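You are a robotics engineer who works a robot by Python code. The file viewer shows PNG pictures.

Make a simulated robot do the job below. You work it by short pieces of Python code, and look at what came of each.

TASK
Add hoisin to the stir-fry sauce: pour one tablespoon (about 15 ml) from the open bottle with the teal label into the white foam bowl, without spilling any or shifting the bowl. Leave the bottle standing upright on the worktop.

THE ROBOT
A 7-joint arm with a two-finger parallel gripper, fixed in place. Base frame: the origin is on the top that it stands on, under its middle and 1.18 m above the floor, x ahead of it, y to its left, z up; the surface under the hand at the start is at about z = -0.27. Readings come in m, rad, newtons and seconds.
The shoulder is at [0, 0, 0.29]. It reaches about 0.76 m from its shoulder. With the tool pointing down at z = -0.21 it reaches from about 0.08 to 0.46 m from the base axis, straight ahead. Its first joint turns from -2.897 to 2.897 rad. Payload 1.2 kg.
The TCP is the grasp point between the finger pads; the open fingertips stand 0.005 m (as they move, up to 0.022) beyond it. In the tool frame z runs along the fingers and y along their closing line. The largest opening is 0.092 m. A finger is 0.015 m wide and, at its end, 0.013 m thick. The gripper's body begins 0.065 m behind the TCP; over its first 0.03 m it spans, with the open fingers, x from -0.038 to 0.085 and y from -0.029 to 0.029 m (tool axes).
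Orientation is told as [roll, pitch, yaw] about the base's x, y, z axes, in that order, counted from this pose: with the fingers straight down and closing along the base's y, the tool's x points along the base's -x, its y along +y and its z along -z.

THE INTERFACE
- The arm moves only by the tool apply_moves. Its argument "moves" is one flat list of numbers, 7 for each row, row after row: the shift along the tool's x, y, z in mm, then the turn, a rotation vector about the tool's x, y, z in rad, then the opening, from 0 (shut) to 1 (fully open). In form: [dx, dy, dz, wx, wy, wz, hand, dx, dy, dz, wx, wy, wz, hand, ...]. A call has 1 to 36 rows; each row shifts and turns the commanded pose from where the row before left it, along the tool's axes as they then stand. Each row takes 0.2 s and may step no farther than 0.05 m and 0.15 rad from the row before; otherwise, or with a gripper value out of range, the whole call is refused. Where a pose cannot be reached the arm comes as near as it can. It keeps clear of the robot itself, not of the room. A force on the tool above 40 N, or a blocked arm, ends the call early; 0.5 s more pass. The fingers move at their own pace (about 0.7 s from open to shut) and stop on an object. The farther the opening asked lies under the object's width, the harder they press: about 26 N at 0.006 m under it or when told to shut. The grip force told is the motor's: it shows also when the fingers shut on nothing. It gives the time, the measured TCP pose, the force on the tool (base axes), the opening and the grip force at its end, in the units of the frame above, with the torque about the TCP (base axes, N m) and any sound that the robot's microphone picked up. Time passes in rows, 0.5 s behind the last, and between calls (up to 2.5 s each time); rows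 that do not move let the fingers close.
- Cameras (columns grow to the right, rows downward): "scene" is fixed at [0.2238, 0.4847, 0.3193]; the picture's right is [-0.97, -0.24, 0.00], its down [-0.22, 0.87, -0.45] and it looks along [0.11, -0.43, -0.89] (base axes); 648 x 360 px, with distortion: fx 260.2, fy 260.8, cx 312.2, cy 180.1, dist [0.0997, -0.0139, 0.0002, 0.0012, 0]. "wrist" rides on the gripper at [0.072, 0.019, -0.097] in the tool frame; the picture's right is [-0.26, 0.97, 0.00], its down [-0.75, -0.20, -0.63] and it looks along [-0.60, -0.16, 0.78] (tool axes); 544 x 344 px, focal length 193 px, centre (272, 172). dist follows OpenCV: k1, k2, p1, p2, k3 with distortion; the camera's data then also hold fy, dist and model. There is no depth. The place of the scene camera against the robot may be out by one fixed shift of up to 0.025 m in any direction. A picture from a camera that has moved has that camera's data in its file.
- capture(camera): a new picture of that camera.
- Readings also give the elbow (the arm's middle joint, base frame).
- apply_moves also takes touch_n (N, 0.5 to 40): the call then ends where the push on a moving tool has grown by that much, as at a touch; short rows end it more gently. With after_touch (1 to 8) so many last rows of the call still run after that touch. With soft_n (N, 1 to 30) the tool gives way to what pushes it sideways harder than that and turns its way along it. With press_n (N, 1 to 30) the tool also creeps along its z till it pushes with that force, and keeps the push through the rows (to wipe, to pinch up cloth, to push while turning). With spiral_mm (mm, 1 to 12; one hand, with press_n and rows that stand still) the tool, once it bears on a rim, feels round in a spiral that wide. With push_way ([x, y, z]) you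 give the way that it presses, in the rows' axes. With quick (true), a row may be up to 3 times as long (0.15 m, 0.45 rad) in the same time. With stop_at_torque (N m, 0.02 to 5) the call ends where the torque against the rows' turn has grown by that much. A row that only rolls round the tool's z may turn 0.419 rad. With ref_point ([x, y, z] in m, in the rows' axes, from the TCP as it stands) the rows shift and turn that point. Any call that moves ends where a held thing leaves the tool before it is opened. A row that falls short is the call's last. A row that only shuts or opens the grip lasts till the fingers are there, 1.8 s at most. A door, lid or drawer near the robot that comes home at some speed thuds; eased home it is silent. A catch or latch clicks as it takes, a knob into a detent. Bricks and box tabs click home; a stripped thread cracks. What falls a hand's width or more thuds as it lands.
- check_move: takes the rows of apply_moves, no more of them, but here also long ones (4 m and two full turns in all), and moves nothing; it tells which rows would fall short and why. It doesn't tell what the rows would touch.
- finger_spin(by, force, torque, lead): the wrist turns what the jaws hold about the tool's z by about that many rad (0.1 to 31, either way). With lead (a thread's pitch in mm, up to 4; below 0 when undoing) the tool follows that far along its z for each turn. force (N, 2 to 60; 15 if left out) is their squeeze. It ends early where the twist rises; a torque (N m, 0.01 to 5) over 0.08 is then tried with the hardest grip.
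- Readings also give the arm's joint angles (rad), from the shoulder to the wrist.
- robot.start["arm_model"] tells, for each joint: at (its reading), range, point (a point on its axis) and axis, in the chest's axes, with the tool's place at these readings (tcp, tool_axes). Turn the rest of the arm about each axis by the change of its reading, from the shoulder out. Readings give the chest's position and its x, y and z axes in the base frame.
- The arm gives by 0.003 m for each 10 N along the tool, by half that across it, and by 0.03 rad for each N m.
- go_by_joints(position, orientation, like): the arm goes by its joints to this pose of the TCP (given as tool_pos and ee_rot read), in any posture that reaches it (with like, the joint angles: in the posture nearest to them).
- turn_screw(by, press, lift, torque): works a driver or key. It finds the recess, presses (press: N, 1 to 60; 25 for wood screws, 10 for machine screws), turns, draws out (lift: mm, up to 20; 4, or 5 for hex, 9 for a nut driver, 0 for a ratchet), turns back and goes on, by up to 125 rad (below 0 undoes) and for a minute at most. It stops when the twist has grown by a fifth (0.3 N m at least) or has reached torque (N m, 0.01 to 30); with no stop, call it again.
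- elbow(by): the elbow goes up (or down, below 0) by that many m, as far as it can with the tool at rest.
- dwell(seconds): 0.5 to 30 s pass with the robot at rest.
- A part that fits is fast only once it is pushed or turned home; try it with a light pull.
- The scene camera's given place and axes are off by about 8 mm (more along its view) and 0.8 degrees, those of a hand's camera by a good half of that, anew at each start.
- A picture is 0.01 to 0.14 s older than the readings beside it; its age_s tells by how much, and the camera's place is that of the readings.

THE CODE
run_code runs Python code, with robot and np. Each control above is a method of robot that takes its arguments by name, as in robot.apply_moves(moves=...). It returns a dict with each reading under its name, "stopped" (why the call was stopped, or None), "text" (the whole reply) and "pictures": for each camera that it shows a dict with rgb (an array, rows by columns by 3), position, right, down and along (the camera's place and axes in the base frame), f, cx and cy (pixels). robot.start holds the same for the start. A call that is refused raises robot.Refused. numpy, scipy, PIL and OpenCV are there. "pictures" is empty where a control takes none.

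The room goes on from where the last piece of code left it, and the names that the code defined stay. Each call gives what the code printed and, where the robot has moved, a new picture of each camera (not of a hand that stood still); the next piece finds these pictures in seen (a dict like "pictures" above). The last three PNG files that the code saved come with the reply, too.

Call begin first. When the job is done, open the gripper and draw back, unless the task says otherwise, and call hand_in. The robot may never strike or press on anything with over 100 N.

Request:
begin()

```text
The code runs in /workdir/runs/start0.
time_s: 0.0
tool_pos: [0.145, 0.4051, 0.12]
ee_rot: [0.0, -0.001, 0.0]
force: [-0.1, -0.4, 0.8]
ft_torque: [-0.02, -0.01, 0.0]
opening: 0.0921
gripper_force: 0.0
joint angles: [-1.23, 0.738, -0.014, 1.611, -0.012, 0.792, 1.23]
elbow: [0.0706, 0.208, 0.4838]
chest position: [-0.0004, 0.0009, 0.2905]
chest axes: [[1.0, 0.0004, 0.0], [-0.0004, 1.0, 0.0], [0.0, 0.0, 1.0]]
at 0 s; pictures: scene, wrist
```

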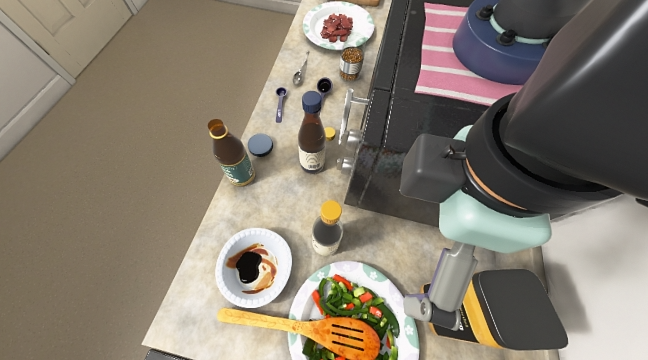

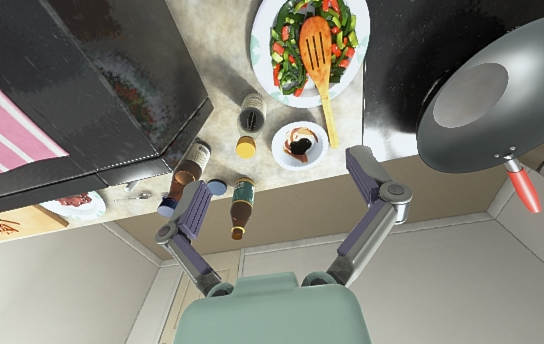

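```python
import pprint
s=robot.start
for k,v in s.items():
    if k!='pictures': print(k, v)
for c,p in s['pictures'].items():
    print(c,{k:(v if k!='rgb' else v.shape) for k,v in p.items()})
from PIL import Image
def save(p,name,box=None,sc=2):
    im=Image.fromarray(p['rgb'] if isinstance(p,dict) else p)
    if box: im=im.crop(box)
    im=im.resize((int(im.width*sc),int(im.height*sc)),Image.BICUBIC)
    im.save(name)
save(s['pictures']['scene'],'a.png',(160,60,420,340),4)
save(s['pictures']['wrist'],'b.png',(130,60,400,260),4)
```

```text
stopped None
text time_s: 0.0
tool_pos: [0.145, 0.4051, 0.12]
ee_rot: [0.0, -0.001, 0.0]
force: [-0.1, -0.4, 0.8]
ft_torque: [-0.02, -0.01, 0.0]
opening: 0.0921
gripper_force: 0.0
joint angles: [-1.23, 0.738, -0.014, 1.611, -0.012, 0.792, 1.23]
elbow: [0.0706, 0.208, 0.4838]
chest position: [-0.0004, 0.0009, 0.2905]
chest axes: [[1.0, 0.0004, 0.0], [-0.0004, 1.0, 0.0], [0.0, 0.0, 1.0]]
time_s 0.0
tool_pos [0.145, 0.4051, 0.12]
ee_rot [0.0, -0.001, 0.0]
force [-0.1, -0.4, 0.8]
ft_torque [-0.02, -0.01, 0.0]
opening 0.0921
gripper_force 0.0
joint angles [-1.23, 0.738, -0.014, 1.611, -0.012, 0.792, 1.23]
elbow [0.0706, 0.208, 0.4838]
chest position [-0.0004, 0.0009, 0.2905]
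chest axes [[1.0, 0.0004, 0.0], [-0.0004, 1.0, 0.0], [0.0, 0.0, 1.0]]
arm_model {'at': [-1.23098, 0.73827, -0.01344, 1.61181, -0.01292, 0.79168, 1.22993], 'range': [[-2.86234, 2.86234], [-1.46608, 2.05949], [-2.56563, 2.56563], [0.03491, 2.56563], [-1.46608, 1.46608], [-2.00713, 2.00713], [-3.00197, 3.00197]], 'point': [[0.0, 0.0, -0.1], [0.0, 0.0, 0.0], [0.0195, 0.0552, 0.0644], [0.0728, 0.2048, 0.1944], [0.1339, 0.3686, 0.0639], [0.1467, 0.4048, 0.026], [0.1467, 0.4048, -0.044]], 'axis': [[0.0, 0.0, -1.0], [-0.9428, 0.3334, 0.0], [0.2244, 0.6345, 0.7397], [-0.9394, 0.3428, -0.0091], [-0.2348, -0.6623, -0.7115], [-0.9425, 0.3342, 0.0], [0.0, 0.0, -1.0]], 'slides': [False, False, False, False, False, False, False], 'tcp': [0.1467, 0.4048, -0.17], 'tool_axes': [[-1.0, -0.0001, 0.0], [-0.0001, 1.0, 0.0], [0.0, 0.0, -1.0]]}
scene {'position': array([0.2238, 0.4847, 0.3193]), 'right': array([-0.9701, -0.2427,  0.    ]), 'down': array([-0.2171,  0.8676, -0.4474]), 'along': array([ 0.1086, -0.434 , -0.8943]), 'f': 260.2, 'cx': 312.2, 'cy': 180.1, 'fy': 260.8, 'dist': array([ 0.0997, -0.0139,  0.0002,  0.0012,  0.    ]), 'model': 'radial', 'age_s': 0.117, 'rgb': (360, 648, 3)}
wrist {'position': array([0.0739, 0.4236, 0.2174]), 'right': array([2.618e-01, 9.651e-01, 1.000e-04]), 'down': array([ 0.7533, -0.2043,  0.6252]), 'along': array([ 0.6033, -0.1636, -0.7805]), 'f': 193.1, 'cx': 272.0, 'cy': 172.0, 'age_s': 0.032, 'rgb': (344, 544, 3)}
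at 0 s; pictures: a.png, b.png
```

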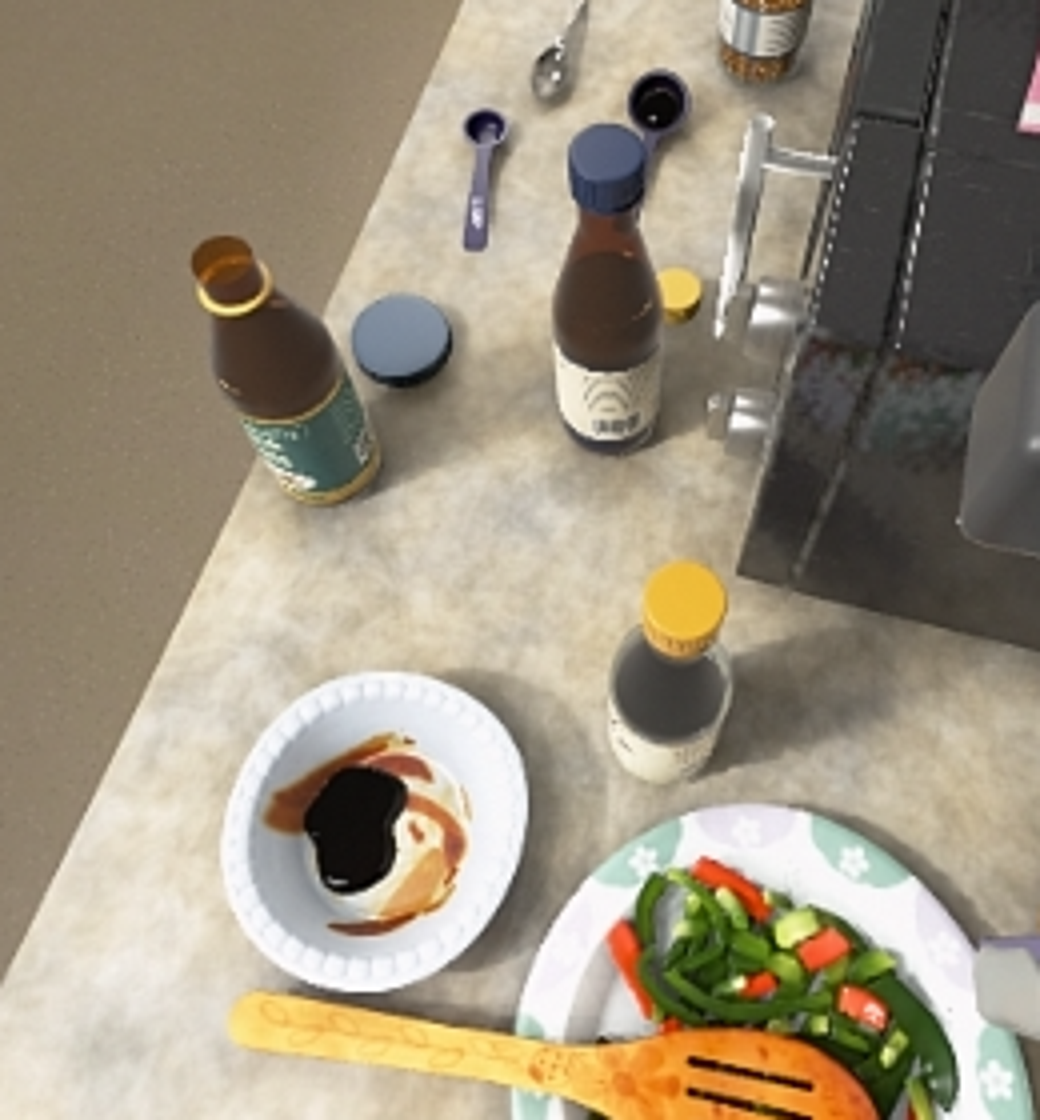

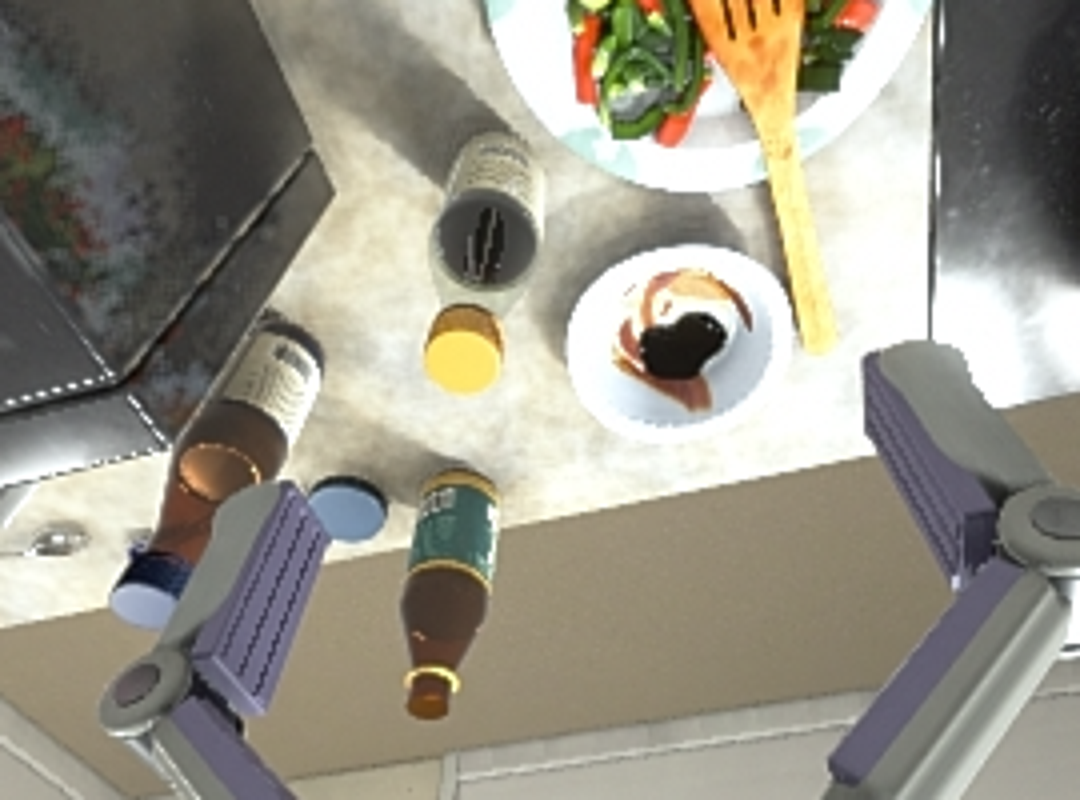

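```python
import cv2
from scipy.spatial.transform import Rotation as Rot
def ray(p,u,v):
    if 'dist' in p and p['dist'] is not None:
        K=np.array([[p['f'],0,p['cx']],[0,p.get('fy',p['f']),p['cy']],[0,0,1]])
        x,y=cv2.undistortPoints(np.array([[[u,v]]],float),K,np.array(p['dist'],float))[0,0]
    else:
        x,y=(u-p['cx'])/p['f'],(v-p['cy'])/p['f']
    d=np.array(p['right'])*x+np.array(p['down'])*y+np.array(p['along'])
    return np.array(p['position']),d/np.linalg.norm(d)
def proj(p,X):
    X=np.atleast_2d(X)-np.array(p['position'])
    x=X@p['right']/(X@p['along']);y=X@p['down']/(X@p['along'])
    if 'dist' in p and p['dist'] is not None:
        k1,k2,p1,p2,k3=p['dist'];r2=x*x+y*y
        f=1+k1*r2+k2*r2**2+k3*r2**3
        x,y=x*f+2*p1*x*y+p2*(r2+2*x*x),y*f+p1*(r2+2*y*y)+2*p2*x*y
    return np.c_[x*p['f']+p['cx'],y*p.get('fy',p['f'])+p['cy']]
def onz(p,u,v,z):
    o,d=ray(p,u,v);return o+d*(z-o[2])/d[2]
def tri(*obs):
    A=np.zeros((3,3));b=np.zeros(3);rs=[]
    for p,u,v in obs:
        o,d=ray(p,u,v);M=np.eye(3)-np.outer(d,d);A+=M;b+=M@o;rs.append((o,M))
    X=np.linalg.solve(A,b)
    return X.round(4),[round(float(np.linalg.norm(M@(X-o))),4) for o,M in rs]
S0=s['pictures']['scene'];W0=s['pictures']['wrist']
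sa=lambda x,y:(S0,160+x/4-.5,60+y/4-.5)
wb=lambda x,y:(W0,130+x/4-.5,60+y/4-.5)
print('mouth',tri(sa(222,258),wb(429,703)))
print('ring',tri(sa(234,287),wb(432,682)))
print('yellowcap',tri(sa(685,601),wb(463,362)))
print('bluecap',tri(sa(607,152),wb(143,605)))
print('lid',tri(sa(401,335),wb(345,514)))
print('bowl',tri(sa(375,830),wb(680,342)))
print('sauce',tri(sa(355,828),wb(682,345)))
print('spat',tri(sa(232,1015),wb(820,352)))
print('oven corner',tri(sa(738,574),wb(333,192)))
for n,q in dict(base=sa(330,465),e1=sa(0,985),e2=sa(460,0)).items(): print(n,onz(*q,-0.27))
```

```text
mouth (array([ 0.4745,  0.223 , -0.0715]), [0.0029, 0.0029])
ring (array([ 0.4725,  0.2254, -0.0866]), [0.0047, 0.0047])
yellowcap (array([ 0.2302,  0.3382, -0.0613]), [0.0041, 0.0041])
bluecap (array([ 0.3088,  0.1443, -0.0372]), [0.0052, 0.0052])
lid (array([ 0.4554,  0.1286, -0.2561]), [0.0043, 0.0043])
bowl (array([ 0.3656,  0.4285, -0.2576]), [0.0037, 0.0037])
sauce (array([ 0.3812,  0.4288, -0.2779]), [0.003, 0.003])
spat (array([ 0.404 ,  0.5238, -0.263 ]), [0.0027, 0.0027])
oven corner (array([ 0.206 ,  0.2366, -0.2669]), [0.0043, 0.0043])
base [ 0.47119801  0.23000262 -0.27      ]
e1 [ 0.51997701  0.53886251 -0.27      ]
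e2 [ 0.51756266 -0.19039666 -0.27      ]
at 0 s; pictures: none, as the robot has not moved
```

```python
R0=np.diag([-1.,1,-1])
def Rof(e): return Rot.from_euler('xyz',e).as_matrix()@R0
def eof(R): return Rot.from_matrix(R@R0).as_euler('xyz')
AM=s['arm_model'];CH=np.array([0,0,0.29])
PT=np.array(AM['point']);AX=np.array(AM['axis']);AX/=np.linalg.norm(AX,axis=1)[:,None];Q0=np.array(AM['at']);RG=np.array(AM['range'])
def fk(q,full=False):
    R=np.eye(3);t=np.zeros(3);pts=[];axs=[];Ts=[]
    for i in range(7):
        pts.append(R@PT[i]+t+CH);axs.append(R@AX[i])
        Ri=Rot.from_rotvec(AX[i]*(q[i]-Q0[i])).as_matrix()
        t=t+R@(PT[i]-Ri@PT[i]);R=R@Ri;Ts.append((R,t))
    p=R@np.array(AM['tcp'])+t+CH;Rt=R@np.array(AM['tool_axes']).T
    return (p,Rt,np.array(pts),np.array(axs)) if full else (p,Rt)
last=s; hand=1.0
def upd(r):
    global last
    last=r;return r
def cur(): return np.array(last['tool_pos']),Rof(last['ee_rot'])
CMD=[np.array(s['tool_pos']),Rof(s['ee_rot'])]
def rows_to(wps,h,step=0.03,astep=0.1,start=None):
    p,R=start or CMD;rows=[]
    for p1,R1 in wps:
        p1=np.array(p1,float);rv=Rot.from_matrix(R.T@R1).as_rotvec()
        n=int(max(1,np.ceil(np.linalg.norm(p1-p)/step),np.ceil(np.linalg.norm(rv)/astep)))
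        dp=(p1-p)/n
        for i in range(n):
            rows.append(list(R.T@dp*1000)+list(rv/n)+[h]);R=R@Rot.from_rotvec(rv/n).as_matrix()
        p=p1
    return rows,p,R
def flat(rows): return [float(x) for r in rows for x in r]
def brief(r): print({k:r.get(k) for k in ['time_s','stopped','tool_pos','ee_rot','force','ft_torque','opening','gripper_force','joint angles','elbow']})
def go(wps,h=None,step=0.03,astep=0.1,hold=0,quiet=False,**kw):
    global hand
    if h is not None: hand=h
    rows,p,R=rows_to(wps,hand,step,astep)
    rows+=[[0,0,0,0,0,0,hand]]*hold
    for i in range(0,len(rows),36):
        r=upd(robot.apply_moves(moves=flat(rows[i:i+36]),**kw))
        if r['stopped']:
            print('STOP',r['text']);CMD[:]=cur();return r
    CMD[:]=[p,R]
    pc,Rc=cur()
    if not quiet:
        brief(r);print('err mm',((pc-p)*1000).round(1),'rot',Rot.from_matrix(Rc@R.T).as_rotvec().round(3))
    return r
def Rt(az,a,roll=0):
    # tool z at azimuth az, pitched a below level (deg); camera under the hand at roll 0
    return Rot.from_euler('z',az,degrees=True).as_matrix()@Rot.from_euler('y',-(90-a),degrees=True).as_matrix()@R0@Rot.from_euler('z',roll,degrees=True).as_matrix()
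print(Rt(0,30).round(2))
V=[]
r=go([((0.30,0.40,0.08),Rt(10,90))],hold=2)
V.append(r['pictures']);print(r['text']);print(fk(r['joint angles'])[0])
save(r['pictures']['wrist'],'a.png',None,2.5)
```

```text
[[-0.5   0.    0.87]
 [ 0.    1.    0.  ]
 [-0.87  0.   -0.5 ]]
{'time_s': 1.9, 'stopped': None, 'tool_pos': [0.3005, 0.4005, 0.0789], 'ee_rot': [-0.006, 0.006, 0.177], 'force': [0.3, -0.5, -0.1], 'ft_torque': [0.01, -0.01, -0.01], 'opening': 0.0921, 'gripper_force': 0.1, 'joint angles': [-0.969, 1.047, -0.117, 1.155, -0.173, 0.942, 0.874], 'elbow': [0.1551, 0.2152, 0.4103]}
err mm [ 0.5  0.5 -1.1] rot [-0.007  0.005  0.002]
time_s: 1.9
tool_pos: [0.3005, 0.4005, 0.0789]
ee_rot: [-0.006, 0.006, 0.177]
force: [0.3, -0.5, -0.1]
mean force: [0.54, 0.26, 0.0]
ft_torque: [0.01, -0.01, -0.01]
opening: 0.0921
gripper_force: 0.1
joint angles: [-0.969, 1.047, -0.117, 1.155, -0.173, 0.942, 0.874]
elbow: [0.1551, 0.2152, 0.4103]
joints allow a turn about the tool's z of: [3.316, -4.712]
chest position: [0.0001, 0.0002, 0.2897]
chest axes: [[1.0, 0.0, 0.0], [0.0, 1.0, 0.0], [0.0, 0.0, 1.0]]
[0.30060534 0.39963616 0.07915761]
Traceback (most recent call last):
  File "code3", line 54, in <module>
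    save(r['pictures']['wrist'],'a.png',None,2.5)
         ~~~~~~~~~~~~~^^^^^^^^^
KeyError: 'wrist'
at 2 s; pictures: scene, wrist
```

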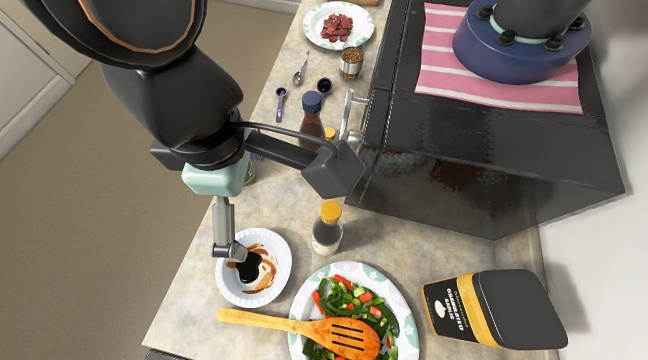

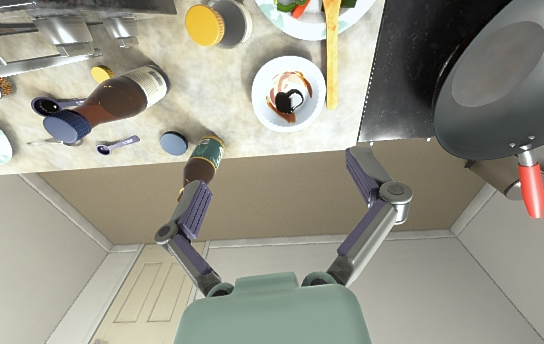

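```python
def cap(c):
    r=robot.capture(camera=c);return r['pictures'][c]
V=[];SC=[]
V.append(cap('wrist'));SC.append(cap('scene'))
print({k:v for k,v in V[0].items() if k!='rgb'})
for n,q in dict(c1=(373,88),c2=(603,128),c3=(405,0),hand=(349,90),hand2=(341,142)).items(): print(n,onz(SC[0],*q,0))
r=go([((0.33,0.25,0.02),Rt(0,90))],hold=2)
V.append(cap('wrist'));SC.append(cap('scene'))
save(V[1],'a.png',None,2.5)
save(SC[1],'b.png',None,2)
```

```text
{'position': array([0.2276, 0.4074, 0.1782]), 'right': array([ 0.0895,  0.996 , -0.0067]), 'down': array([ 0.7798, -0.0658,  0.6226]), 'along': array([ 0.6197, -0.061 , -0.7825]), 'f': 193.1, 'cx': 272.0, 'cy': 172.0, 'age_s': 0.027}
c1 [0.20709513 0.14295418 0.        ]
c2 [-0.10710189  0.15441929  0.        ]
c3 [ 1.82660979e-01 -9.32084417e-02 -5.55111512e-17]
hand [0.24419914 0.15600377 0.        ]
hand2 [2.36602754e-01 2.58628559e-01 5.55111512e-17]
{'time_s': 4.2, 'stopped': None, 'tool_pos': [0.3308, 0.2493, 0.0203], 'ee_rot': [0.0, 0.0, -0.001], 'force': [-0.2, 0.0, 0.3], 'ft_torque': [-0.01, -0.03, -0.02], 'opening': 0.0921, 'gripper_force': 0.0, 'joint angles': [-0.794, 0.965, -0.248, 1.669, -0.236, 0.511, 0.77], 'elbow': [0.1852, 0.1761, 0.4314]}
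err mm [ 0.8 -0.7  0.3] rot [ 0.     0.    -0.001]
at 4 s; pictures: scene, wrist, a.png, b.png
```

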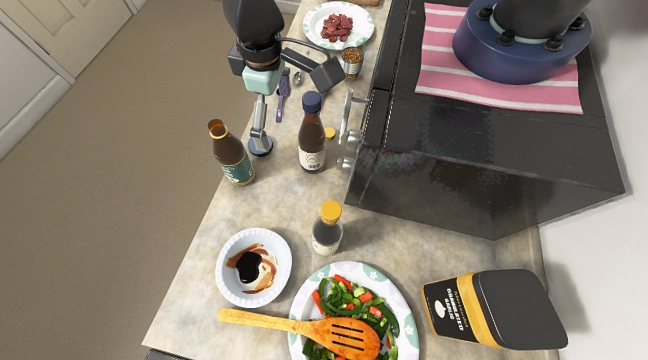

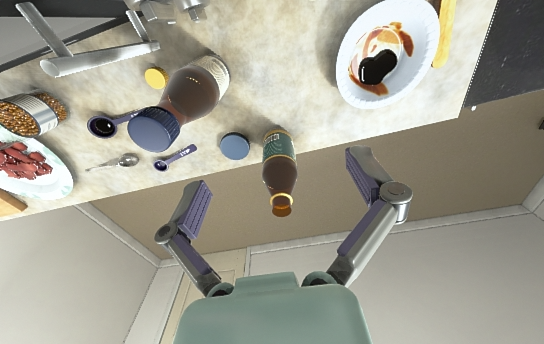

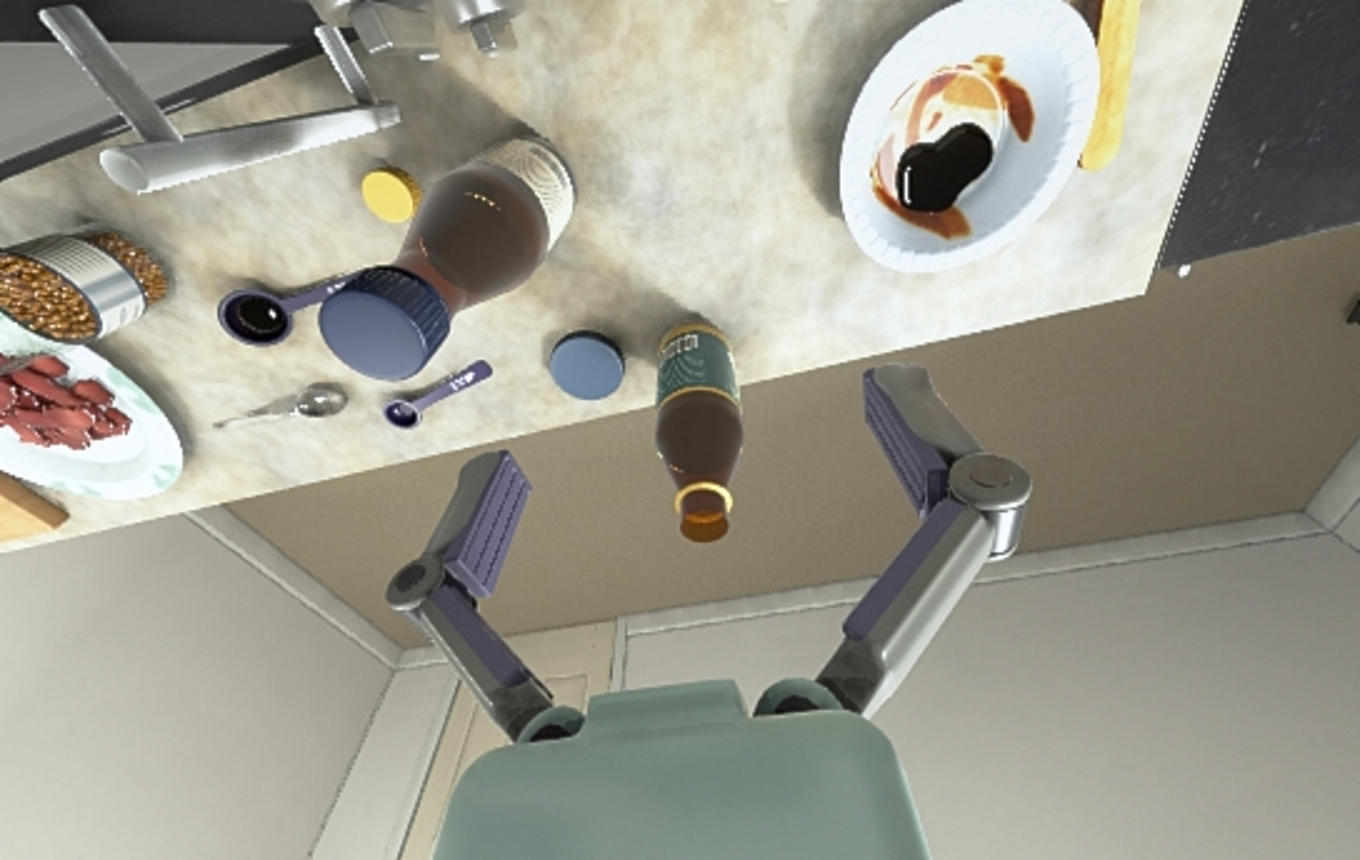

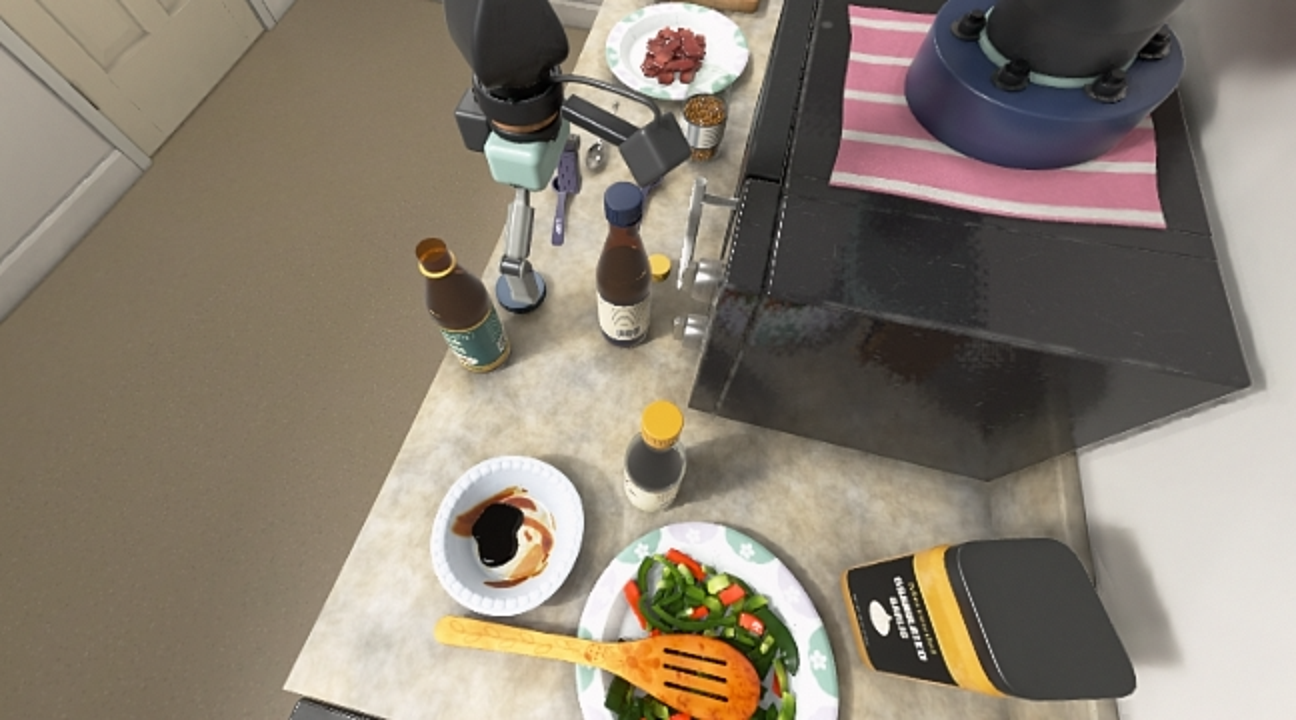

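```python
r=go([((0.41,0.30,-0.01),Rt(-35,70))],hold=3)
V.append(cap('wrist'));SC.append(cap('scene'))
r=go([((0.37,0.39,-0.04),Rt(30,90))],hold=3)
V.append(cap('wrist'));SC.append(cap('scene'))
save(V[2],'a.png',None,2.5)
save(V[3],'b.png',None,2.5)
save(SC[2],'c.png',None,2)
```

```text
{'time_s': 6.5, 'stopped': None, 'tool_pos': [0.4113, 0.2999, -0.0098], 'ee_rot': [-0.001, -0.346, -0.61], 'force': [-0.5, -0.2, 0.2], 'ft_torque': [-0.02, -0.02, 0.01], 'opening': 0.0921, 'gripper_force': 0.0, 'joint angles': [-0.89, 1.274, -0.209, 1.131, 0.187, 0.689, 1.321], 'elbow': [0.1852, 0.2164, 0.3476]}
err mm [ 1.3 -0.1  0.2] rot [0.001 0.003 0.001]
{'time_s': 9.6, 'stopped': None, 'tool_pos': [0.3707, 0.3883, -0.0404], 'ee_rot': [-0.002, -0.003, 0.524], 'force': [0.3, -0.1, 0.1], 'ft_torque': [-0.03, -0.03, -0.02], 'opening': 0.0921, 'gripper_force': 0.0, 'joint angles': [-0.822, 1.559, -0.164, 0.534, -0.318, 1.026, 0.569], 'elbow': [0.2003, 0.2085, 0.2629]}
err mm [ 0.7 -1.7 -0.4] rot [-0.    -0.004  0.   ]
at 10 s; pictures: scene, wrist, a.png, b.png, c.png
```

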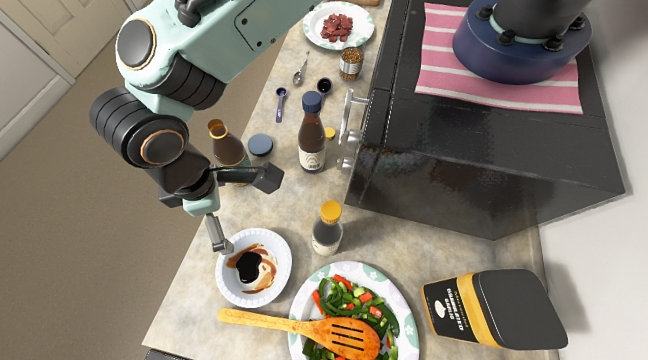

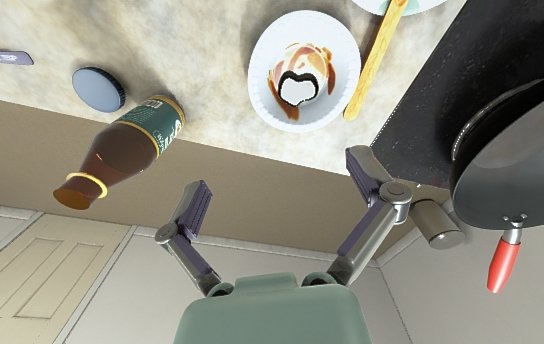

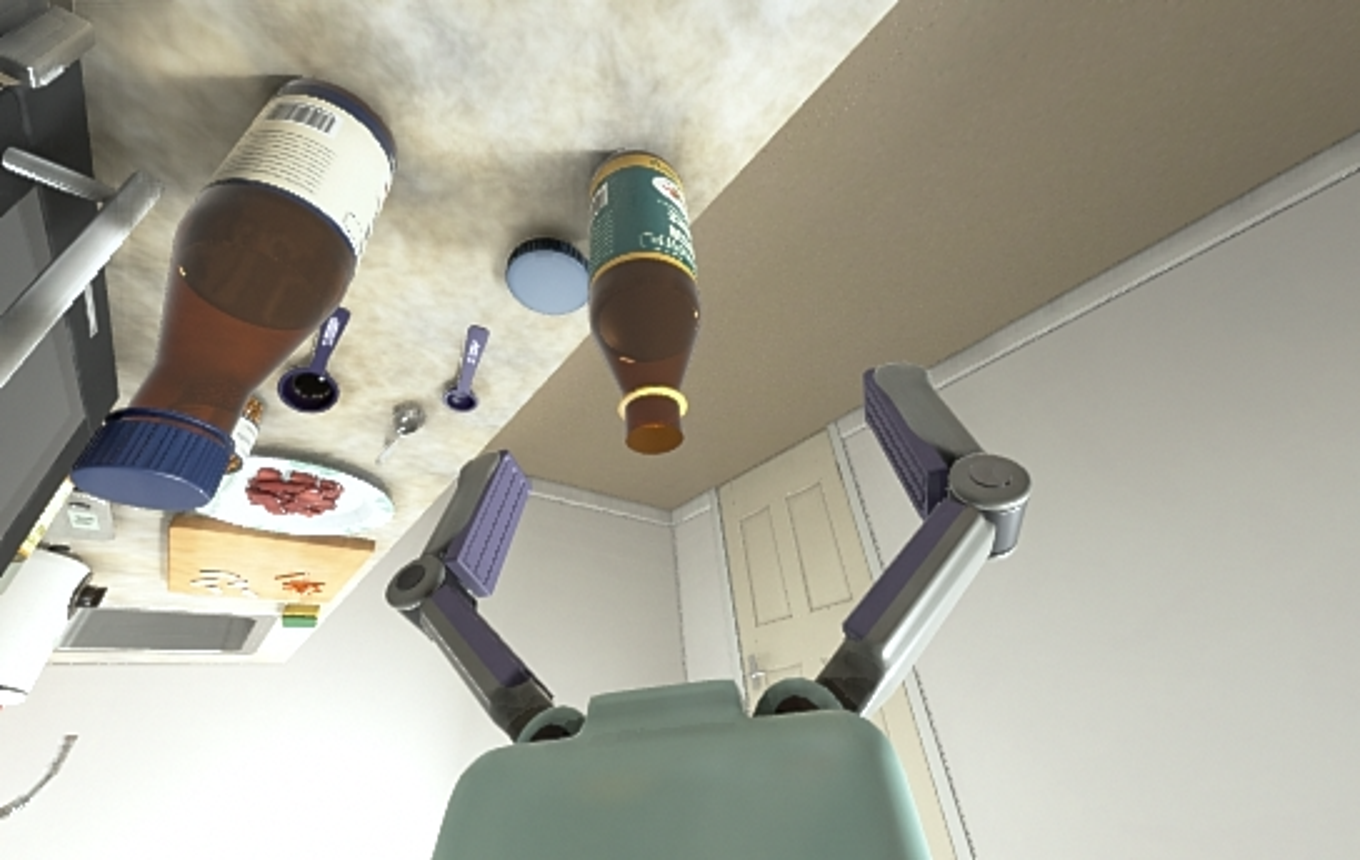

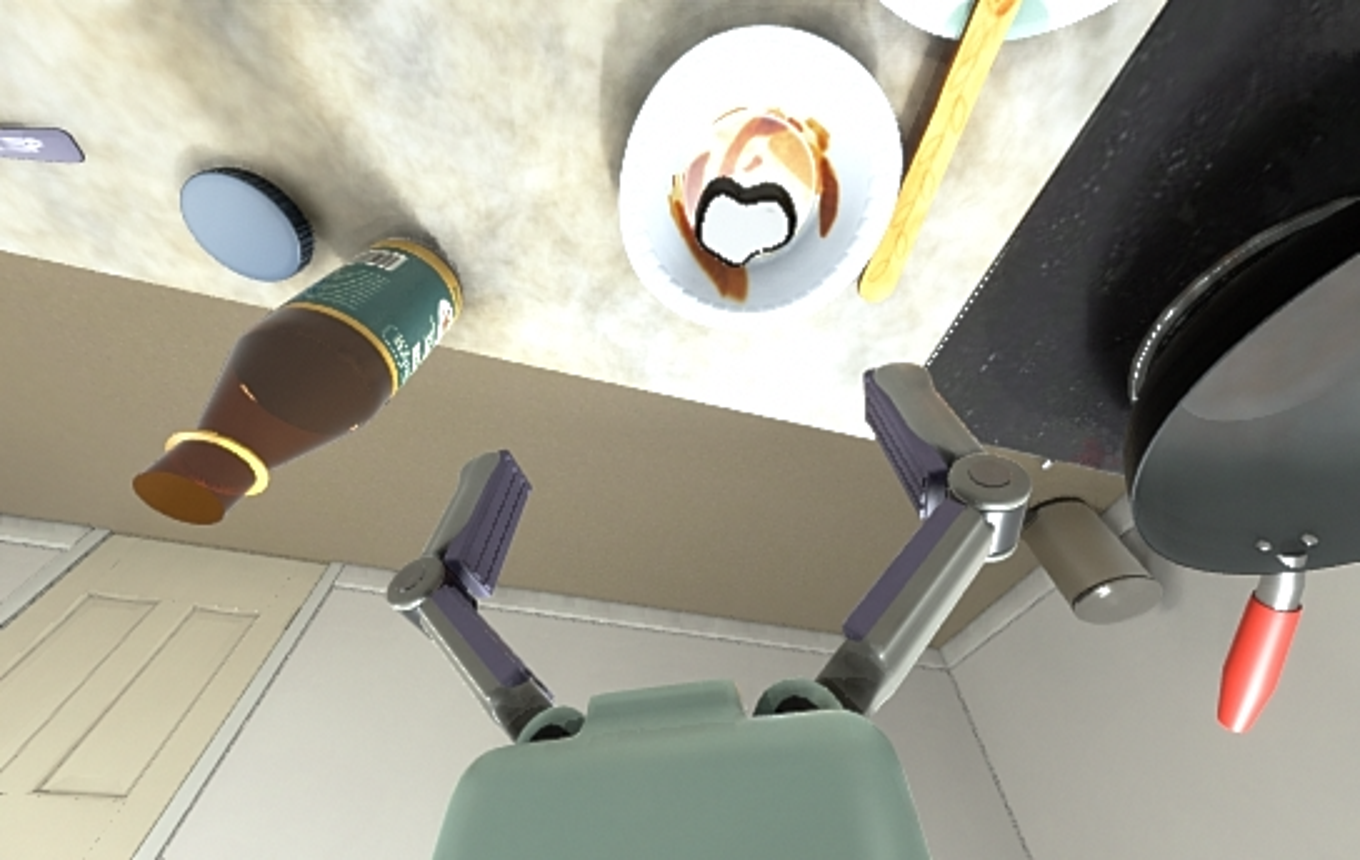

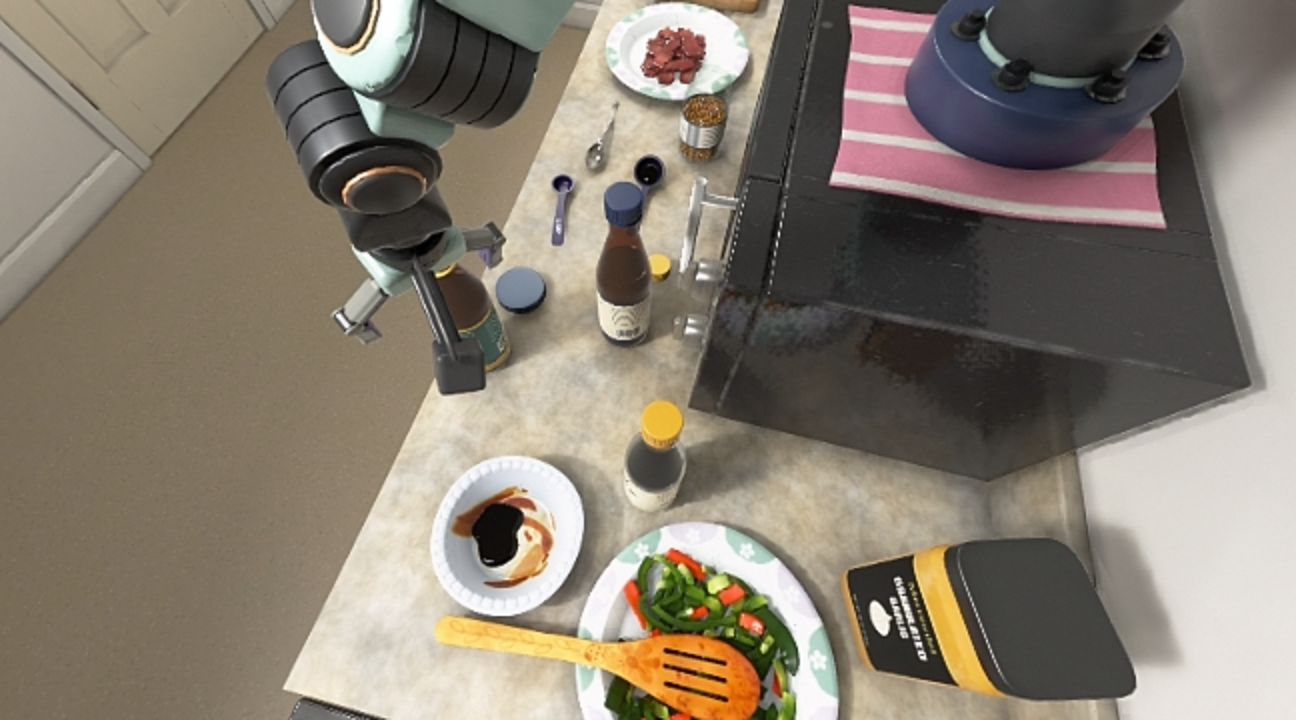

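```python
save(V[2],'a.png',(190,45,310,195),7)
save(V[3],'b.png',(40,55,200,220),6)
save(V[0],'c.png',(20,0,360,200),4)
```

```text
at 10 s; pictures: a.png, b.png, c.png
```

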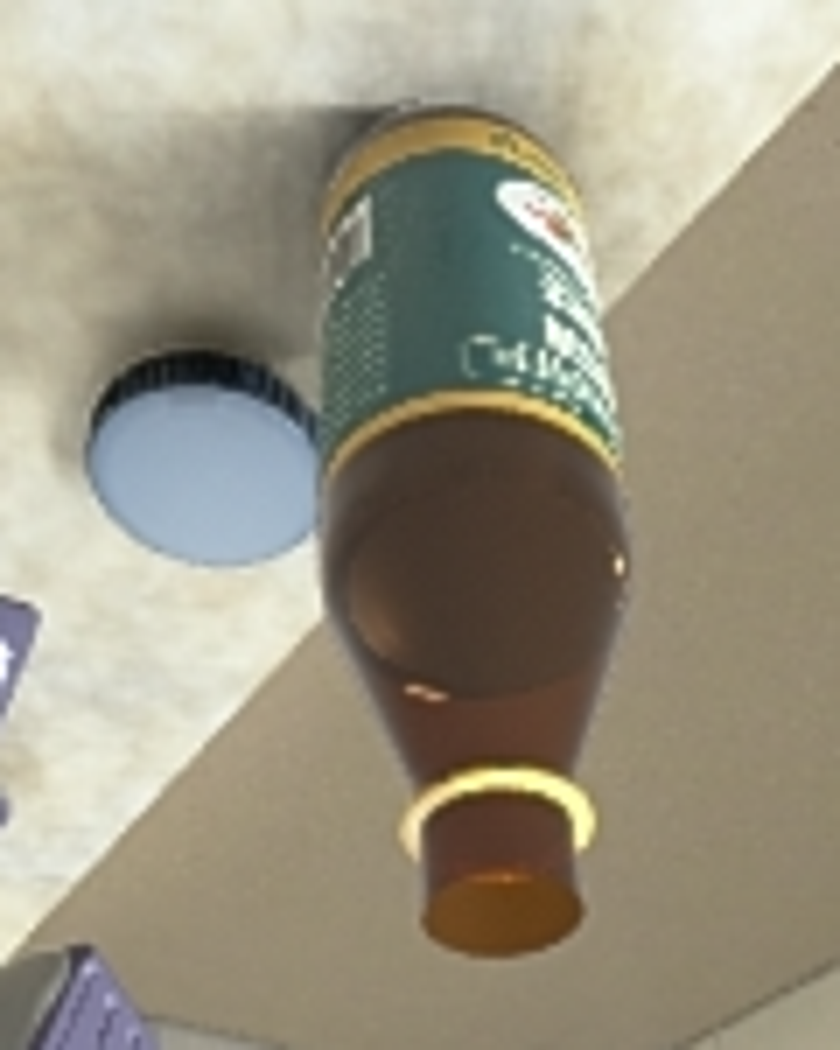

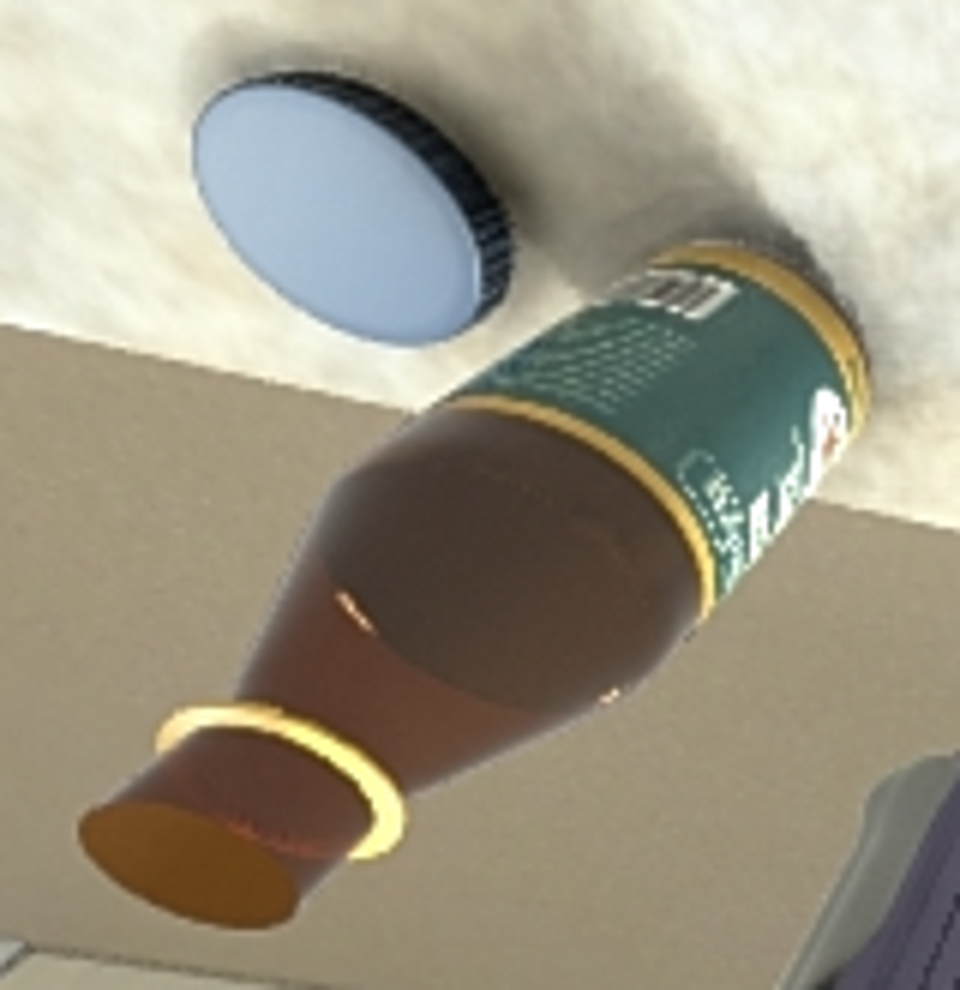

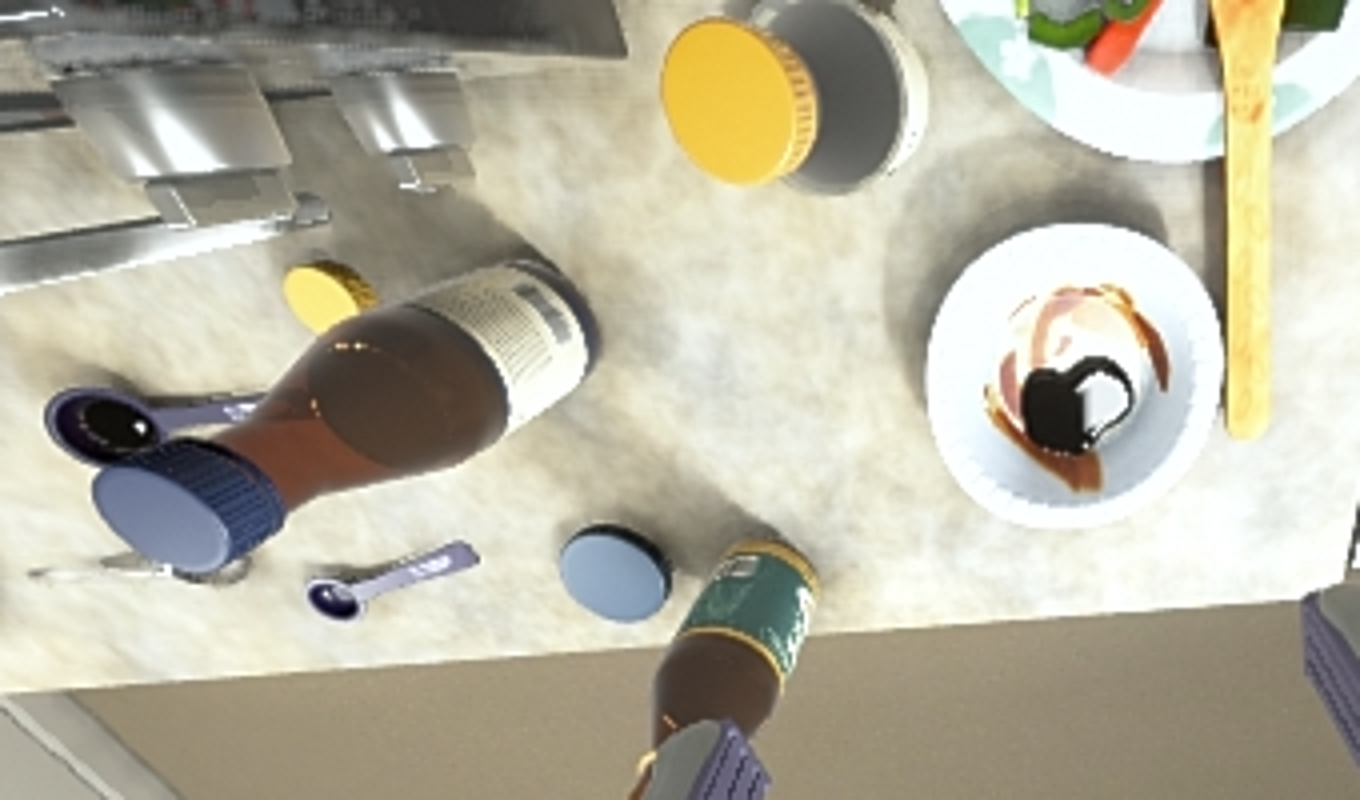

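```python
from scipy.optimize import least_squares
cams=dict(S=S0,W=W0,v0=V[0],v1=V[1],v2=V[2],v3=V[3])
def px(x,y,sc,ox=0,oy=0): return (ox+x/sc-.5,oy+y/sc-.5)
Sp=lambda x,y:('S',)+px(x,y,4,160,60); Wp=lambda x,y:('W',)+px(x,y,4,130,60); S2=lambda x,y:('S',)+px(x,y,2)
v0=lambda x,y:('v0',)+px(x,y,4,20,0); v1=lambda x,y:('v1',)+px(x,y,2.5); v2=lambda x,y:('v2',)+px(x,y,2.5); v3=lambda x,y:('v3',)+px(x,y,2.5)
v2z=lambda x,y:('v2',)+px(x,y,7,190,45); v3z=lambda x,y:('v3',)+px(x,y,6,40,55)
obs=dict(
 mouth=[Sp(222,258),Wp(429,703),v1(705,525),v2z(503,915),v3z(189,865)],
 ring=[Sp(234,287),Wp(432,682),v1(704,502),v2z(498,826),v3z(281,781)],
 yel=[Sp(685,601),Wp(463,362),v0(730,101)],
 blue=[Sp(607,152),Wp(143,605),v0(160,518),v1(375,335),v2(143,487)],
 lid=[Sp(401,335),Wp(345,514),v0(614,577),v1(586,367),v2z(208,475),v3z(337,214)],
 ycap=[v0(320,299),v1(387,196),Sp(676,290)],
 tspend=[Sp(475,248),v0(472,553),v1(487,368),v2(480,327),v3(75,146)],
 tsp=[Sp(486,127),v0(335,598),v1(402,413),v2(460,399)],
 tbsp=[Sp(660,101),v1(255,317),v2(308,389)],
 spoonend=[S2(616,103),v0(30,574),v1(215,426),v2(377,463)],
 spat=[Sp(229,1016),Wp(820,354),v0(1246,438),v1(1095,168),v3(873,302)],
 corner=[S2(285,688),v1(1144,293),v0(1342,581)],
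 oven=[Sp(738,574),Wp(333,192),v0(627,57)],
 smear=[Sp(264,818),Wp(703,411),v0(1090,491),v1(958,238),v3(737,302)],
)
def adj(p,d):
    q=dict(p);M=np.c_[p['right'],p['down'],p['along']]
    q['position']=np.array(p['position'])+M@d[:3]
    M2=M@Rot.from_rotvec(d[3:]).as_matrix()
    q['right'],q['down'],q['along']=M2.T
    return q
names=list(obs)
X0=np.array([tri(*[(cams[c],u,v) for c,u,v in obs[n]])[0] for n in names])
def res(x):
    cc={k:adj(p,x[:6] if k=='S' else x[6:12]) for k,p in cams.items()}
    X=x[12:].reshape(-1,3);o=[]
    for i,n in enumerate(names):
        for c,u,v in obs[n]: o+=list((proj(cc[c],X[i])[0]-(u,v))/0.6)
    o+=list(x[:3]/0.012)+list(x[3:6]/0.014)+list(x[6:9]/0.004)+list(x[9:12]/0.008)
    return np.array(o)
sol=least_squares(res,np.r_[np.zeros(12),X0.ravel()],loss='soft_l1')
dS,dW=sol.x[:6],sol.x[6:12];print(dS.round(4),dW.round(4),np.sqrt(np.mean(sol.fun**2)))
P=dict(zip(names,sol.x[12:].reshape(-1,3)))
for i,n in enumerate(names): print(n,P[n].round(4),X0[i])
```

```text
[ 0.0138 -0.0065 -0.0008 -0.0077 -0.0095 -0.0067] [-0.0024 -0.0032 -0.0037  0.0046  0.0117  0.0031] 0.7507468298954367
mouth [ 0.4612  0.2287 -0.0629] [ 0.4666  0.2272 -0.0629]
ring [ 0.4612  0.2291 -0.081 ] [ 0.4667  0.2276 -0.0807]
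yel [ 0.2206  0.3398 -0.052 ] [ 0.2282  0.3388 -0.0577]
blue [ 0.3003  0.1501 -0.0319] [ 0.3046  0.1516 -0.0285]
lid [ 0.4467  0.1343 -0.2519] [ 0.4512  0.1318 -0.2495]
ycap [ 0.2789  0.0555 -0.248 ] [ 0.2846  0.0521 -0.2496]
tspend [ 0.4294  0.0419 -0.2685] [ 0.4302  0.0463 -0.2572]
tsp [ 0.4492 -0.0552 -0.257 ] [ 0.4459 -0.0434 -0.2393]
tbsp [ 0.33   -0.106  -0.2514] [ 0.3304 -0.0896 -0.2325]
spoonend [ 0.4193 -0.2497 -0.2663] [ 0.4145 -0.2249 -0.2427]
spat [ 0.3872  0.5239 -0.2403] [ 0.396   0.5225 -0.2457]
corner [ 0.5031  0.5984 -0.2577] [ 0.5155  0.6011 -0.2715]
oven [ 0.1998  0.2397 -0.2618] [ 0.2059  0.2361 -0.2663]
smear [ 0.4093  0.4379 -0.2383] [ 0.4178  0.4359 -0.2423]
at 10 s; pictures: none, as the robot has not moved
```

```python
cc={k:adj(p,dS if k=='S' else dW) for k,p in cams.items()}
def fitc(pts,x0,fix=None):
    def f(x):
        c=np.r_[fix,x] if fix is not None else x
        o=[]
        for cn,u,v in pts:
            X=onz(cc[cn],u,v,c[2]);o.append(np.hypot(*(X[:2]-c[:2]))-c[3])
        return np.array(o)*1000
    r=least_squares(f,x0);return r.x.round(4),r.fun.round(1)
B=P['mouth'][:2]
print('mouth',fitc([v2z(421,917),v2z(584,910),v2z(503,957),v2z(503,875),v3z(78,828),v3z(299,903),v3z(140,800),v3z(240,930),v3z(150,900),v3z(240,830)],[-0.063,.013],B))
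print('ring',fitc([v2z(400,832),v2z(597,818),v2z(498,768),v3z(155,742),v3z(408,820),v3z(240,702),v3z(340,740)],[-0.08,.016],B))
print('labeltop',fitc([v2z(328,478),v2z(390,430),v2z(470,408),v2z(550,422),v2z(618,476),v3z(450,405),v3z(540,425),v3z(640,485),v3z(700,570),v3z(703,615)],[-0.18,.03],B))
print('labelbot',fitc([v2z(323,215),v2z(370,143),v2z(450,115),v2z(530,140),v2z(580,205),v3z(655,262),v3z(720,245),v3z(800,280),v3z(860,360)],[-0.26,.03],B))
print('liquid',fitc([v2z(346,590),v2z(400,672),v2z(490,697),v2z(580,665),v2z(615,590),v2z(480,478),v3z(330,570),v3z(400,660),v3z(480,700),v3z(540,710),v3z(520,487)],[-0.14,.025],B))
print('bowl',fitc([Sp(222,860),Sp(375,672),Sp(528,800),Sp(360,992),Sp(280,715),Sp(470,935),Sp(480,705),Sp(260,950),
  v0(927,375),v0(1075,223),v0(1223,370),v0(1065,527),v1(840,185),v1(915,271),v1(1100,75),v1(1020,222),v1(880,60),v3(620,200),v3(765,26),v3(902,165),v3(750,327),v3(680,60),v3(850,275),Wp(567,345),Wp(685,245),Wp(793,335),Wp(675,440)],[0.36,0.43,-0.23,.07]))
# silhouettes -> radius by height
def sil(cn,u,v):
    o,d=ray(cc[cn],u,v);t=((B-o[:2])@d[:2])/(d[:2]@d[:2]);X=o+t*d
    return round(X[2],4),round(np.hypot(*(X[:2]-B)),4)
for q in [v2z(322,250),v2z(590,250),v2z(319,400),v2z(613,400),v2z(319,520),v2z(629,520),v2z(324,600),v2z(629,590),v2z(365,690),v2z(605,680),v2z(412,780),v2z(578,770),v2z(424,870),v2z(575,860),v3z(560,330),v3z(800,510),v3z(400,425),v3z(690,635),v3z(330,490),v3z(640,685),v3z(280,605),v3z(520,745),v3z(238,690),v3z(420,792)]: print(q[0],sil(*q))
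```

```text
mouth (array([-0.0625,  0.0136]), array([ 0.2,  0.2,  0.8, -1.4, -0.6,  0.6, -0. ,  0.6, -1.2,  0.8]))
ring (array([-0.0808,  0.017 ]), array([-0.3,  0.8, -0.5, -0.7,  1. , -0.3, -0.1]))
labeltop (array([-0.1501,  0.0334]), array([-0.4, -0.5,  0.5,  0.4, -0.1, -0.5, -0.7,  0.1,  0.7,  0.5]))
labelbot (array([-0.2545,  0.0312]), array([-0.9, -0.9,  0.2,  1.2,  2.4, -1.5, -0.5, -0.4,  0.6]))
liquid (array([-0.1355,  0.0285]), array([-2.9, -2.7,  0.7,  1. , -1.1,  1.8, -0.9,  1.1,  1.3,  0.8,  0.8]))
bowl (array([ 0.3482,  0.4275, -0.225 ,  0.0747]), array([ 0.8,  0.9,  0.5,  0. ,  2.5, -3. , -0.5, -0.1, -1.7, -1.6,  2. ,
        2. , -1.2,  0.6,  3.2, -4.5,  1.9,  0.1, -0.1,  1.6, -1.4,  0.6,
       -3.3, -0.7,  0.5,  1.2, -0.4]))
v2 (np.float64(-0.2484), np.float64(0.0301))
v2 (np.float64(-0.2404), np.float64(0.0339))
v2 (np.float64(-0.1931), np.float64(0.0307))
v2 (np.float64(-0.1861), np.float64(0.0331))
v2 (np.float64(-0.1559), np.float64(0.0307))
v2 (np.float64(-0.1494), np.float64(0.0321))
v2 (np.float64(-0.1339), np.float64(0.0297))
v2 (np.float64(-0.1309), np.float64(0.0298))
v2 (np.float64(-0.1122), np.float64(0.0222))
v2 (np.float64(-0.1102), np.float64(0.0227))
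v2 (np.float64(-0.0916), np.float64(0.0143))
v2 (np.float64(-0.0908), np.float64(0.0156))
v2 (np.float64(-0.0723), np.float64(0.0129))
v2 (np.float64(-0.0718), np.float64(0.0131))
v3 (np.float64(-0.2076), np.float64(0.0289))
v3 (np.float64(-0.2127), np.float64(0.0341))
v3 (np.float64(-0.1537), np.float64(0.0306))
v3 (np.float64(-0.1545), np.float64(0.0324))
v3 (np.float64(-0.1315), np.float64(0.0283))
v3 (np.float64(-0.1352), np.float64(0.031))
v3 (np.float64(-0.1073), np.float64(0.0189))
v3 (np.float64(-0.109), np.float64(0.0218))
v3 (np.float64(-0.0905), np.float64(0.0132))
v3 (np.float64(-0.0911), np.float64(0.0152))
at 10 s; pictures: none, as the robot has not moved
```

```python
from PIL import ImageDraw
def overlay(p,polys,name,sc=2,box=None):
    im=Image.fromarray(p['rgb']);ox=oy=0
    if box: im=im.crop(box);ox,oy=box[:2]
    im=im.resize((int(im.width*sc),int(im.height*sc)),Image.BICUBIC);d=ImageDraw.Draw(im)
    for X,col in polys:
        uv=(proj(p,np.array(X))+.5-(ox,oy))*sc
        if len(uv)>1: d.line([tuple(a) for a in uv],fill=col,width=1)
        else: d.ellipse([uv[0,0]-3,uv[0,1]-3,uv[0,0]+3,uv[0,1]+3],outline=col)
    im.save(name)
def circ(c,n,r,k=40):
    n=np.array(n,float);n/=np.linalg.norm(n);a=np.cross(n,[0.3,0.5,0.81]);a/=np.linalg.norm(a);b=np.cross(n,a)
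    t=np.linspace(0,2*np.pi,k+1)[:,None];return np.array(c)+r*(np.cos(t)*a+np.sin(t)*b)
def armpolys(q):
    p,R,pts,ax=fk(q,True);o=[]
    seg=lambda a,b:np.linspace(a,b,12)
    o.append((seg(pts[4]+(pts[3]-pts[4])*.5,pts[5]),'red'));o.append((seg(pts[5],p),'red'))
    for i in (4,5,6): o.append(([pts[i]],'yellow'))
    o.append((seg(pts[5]-ax[5]*.05,pts[5]+ax[5]*.05),'cyan'))
    o.append((circ(pts[5]+ax[5]*.04,ax[5],.03),'cyan'));o.append((circ(pts[5]-ax[5]*.04,ax[5],.03),'cyan'))
    o.append((circ(pts[4],ax[4],.035),'lime'));o.append((circ(pts[6],ax[6],.03),'magenta'))
    o.append(([p+R@[.072,.019,-.097]],'white'))
    return o
overlay(adj(SC[3],dS),armpolys([-0.822,1.559,-0.164,0.534,-0.318,1.026,0.569]),'a.png',3,(40,0,400,300))
overlay(adj(SC[2],dS),armpolys([-0.89,1.274,-0.209,1.131,0.187,0.689,1.321]),'b.png',3,(40,0,400,300))
```

```text
at 10 s; pictures: a.png, b.png
```

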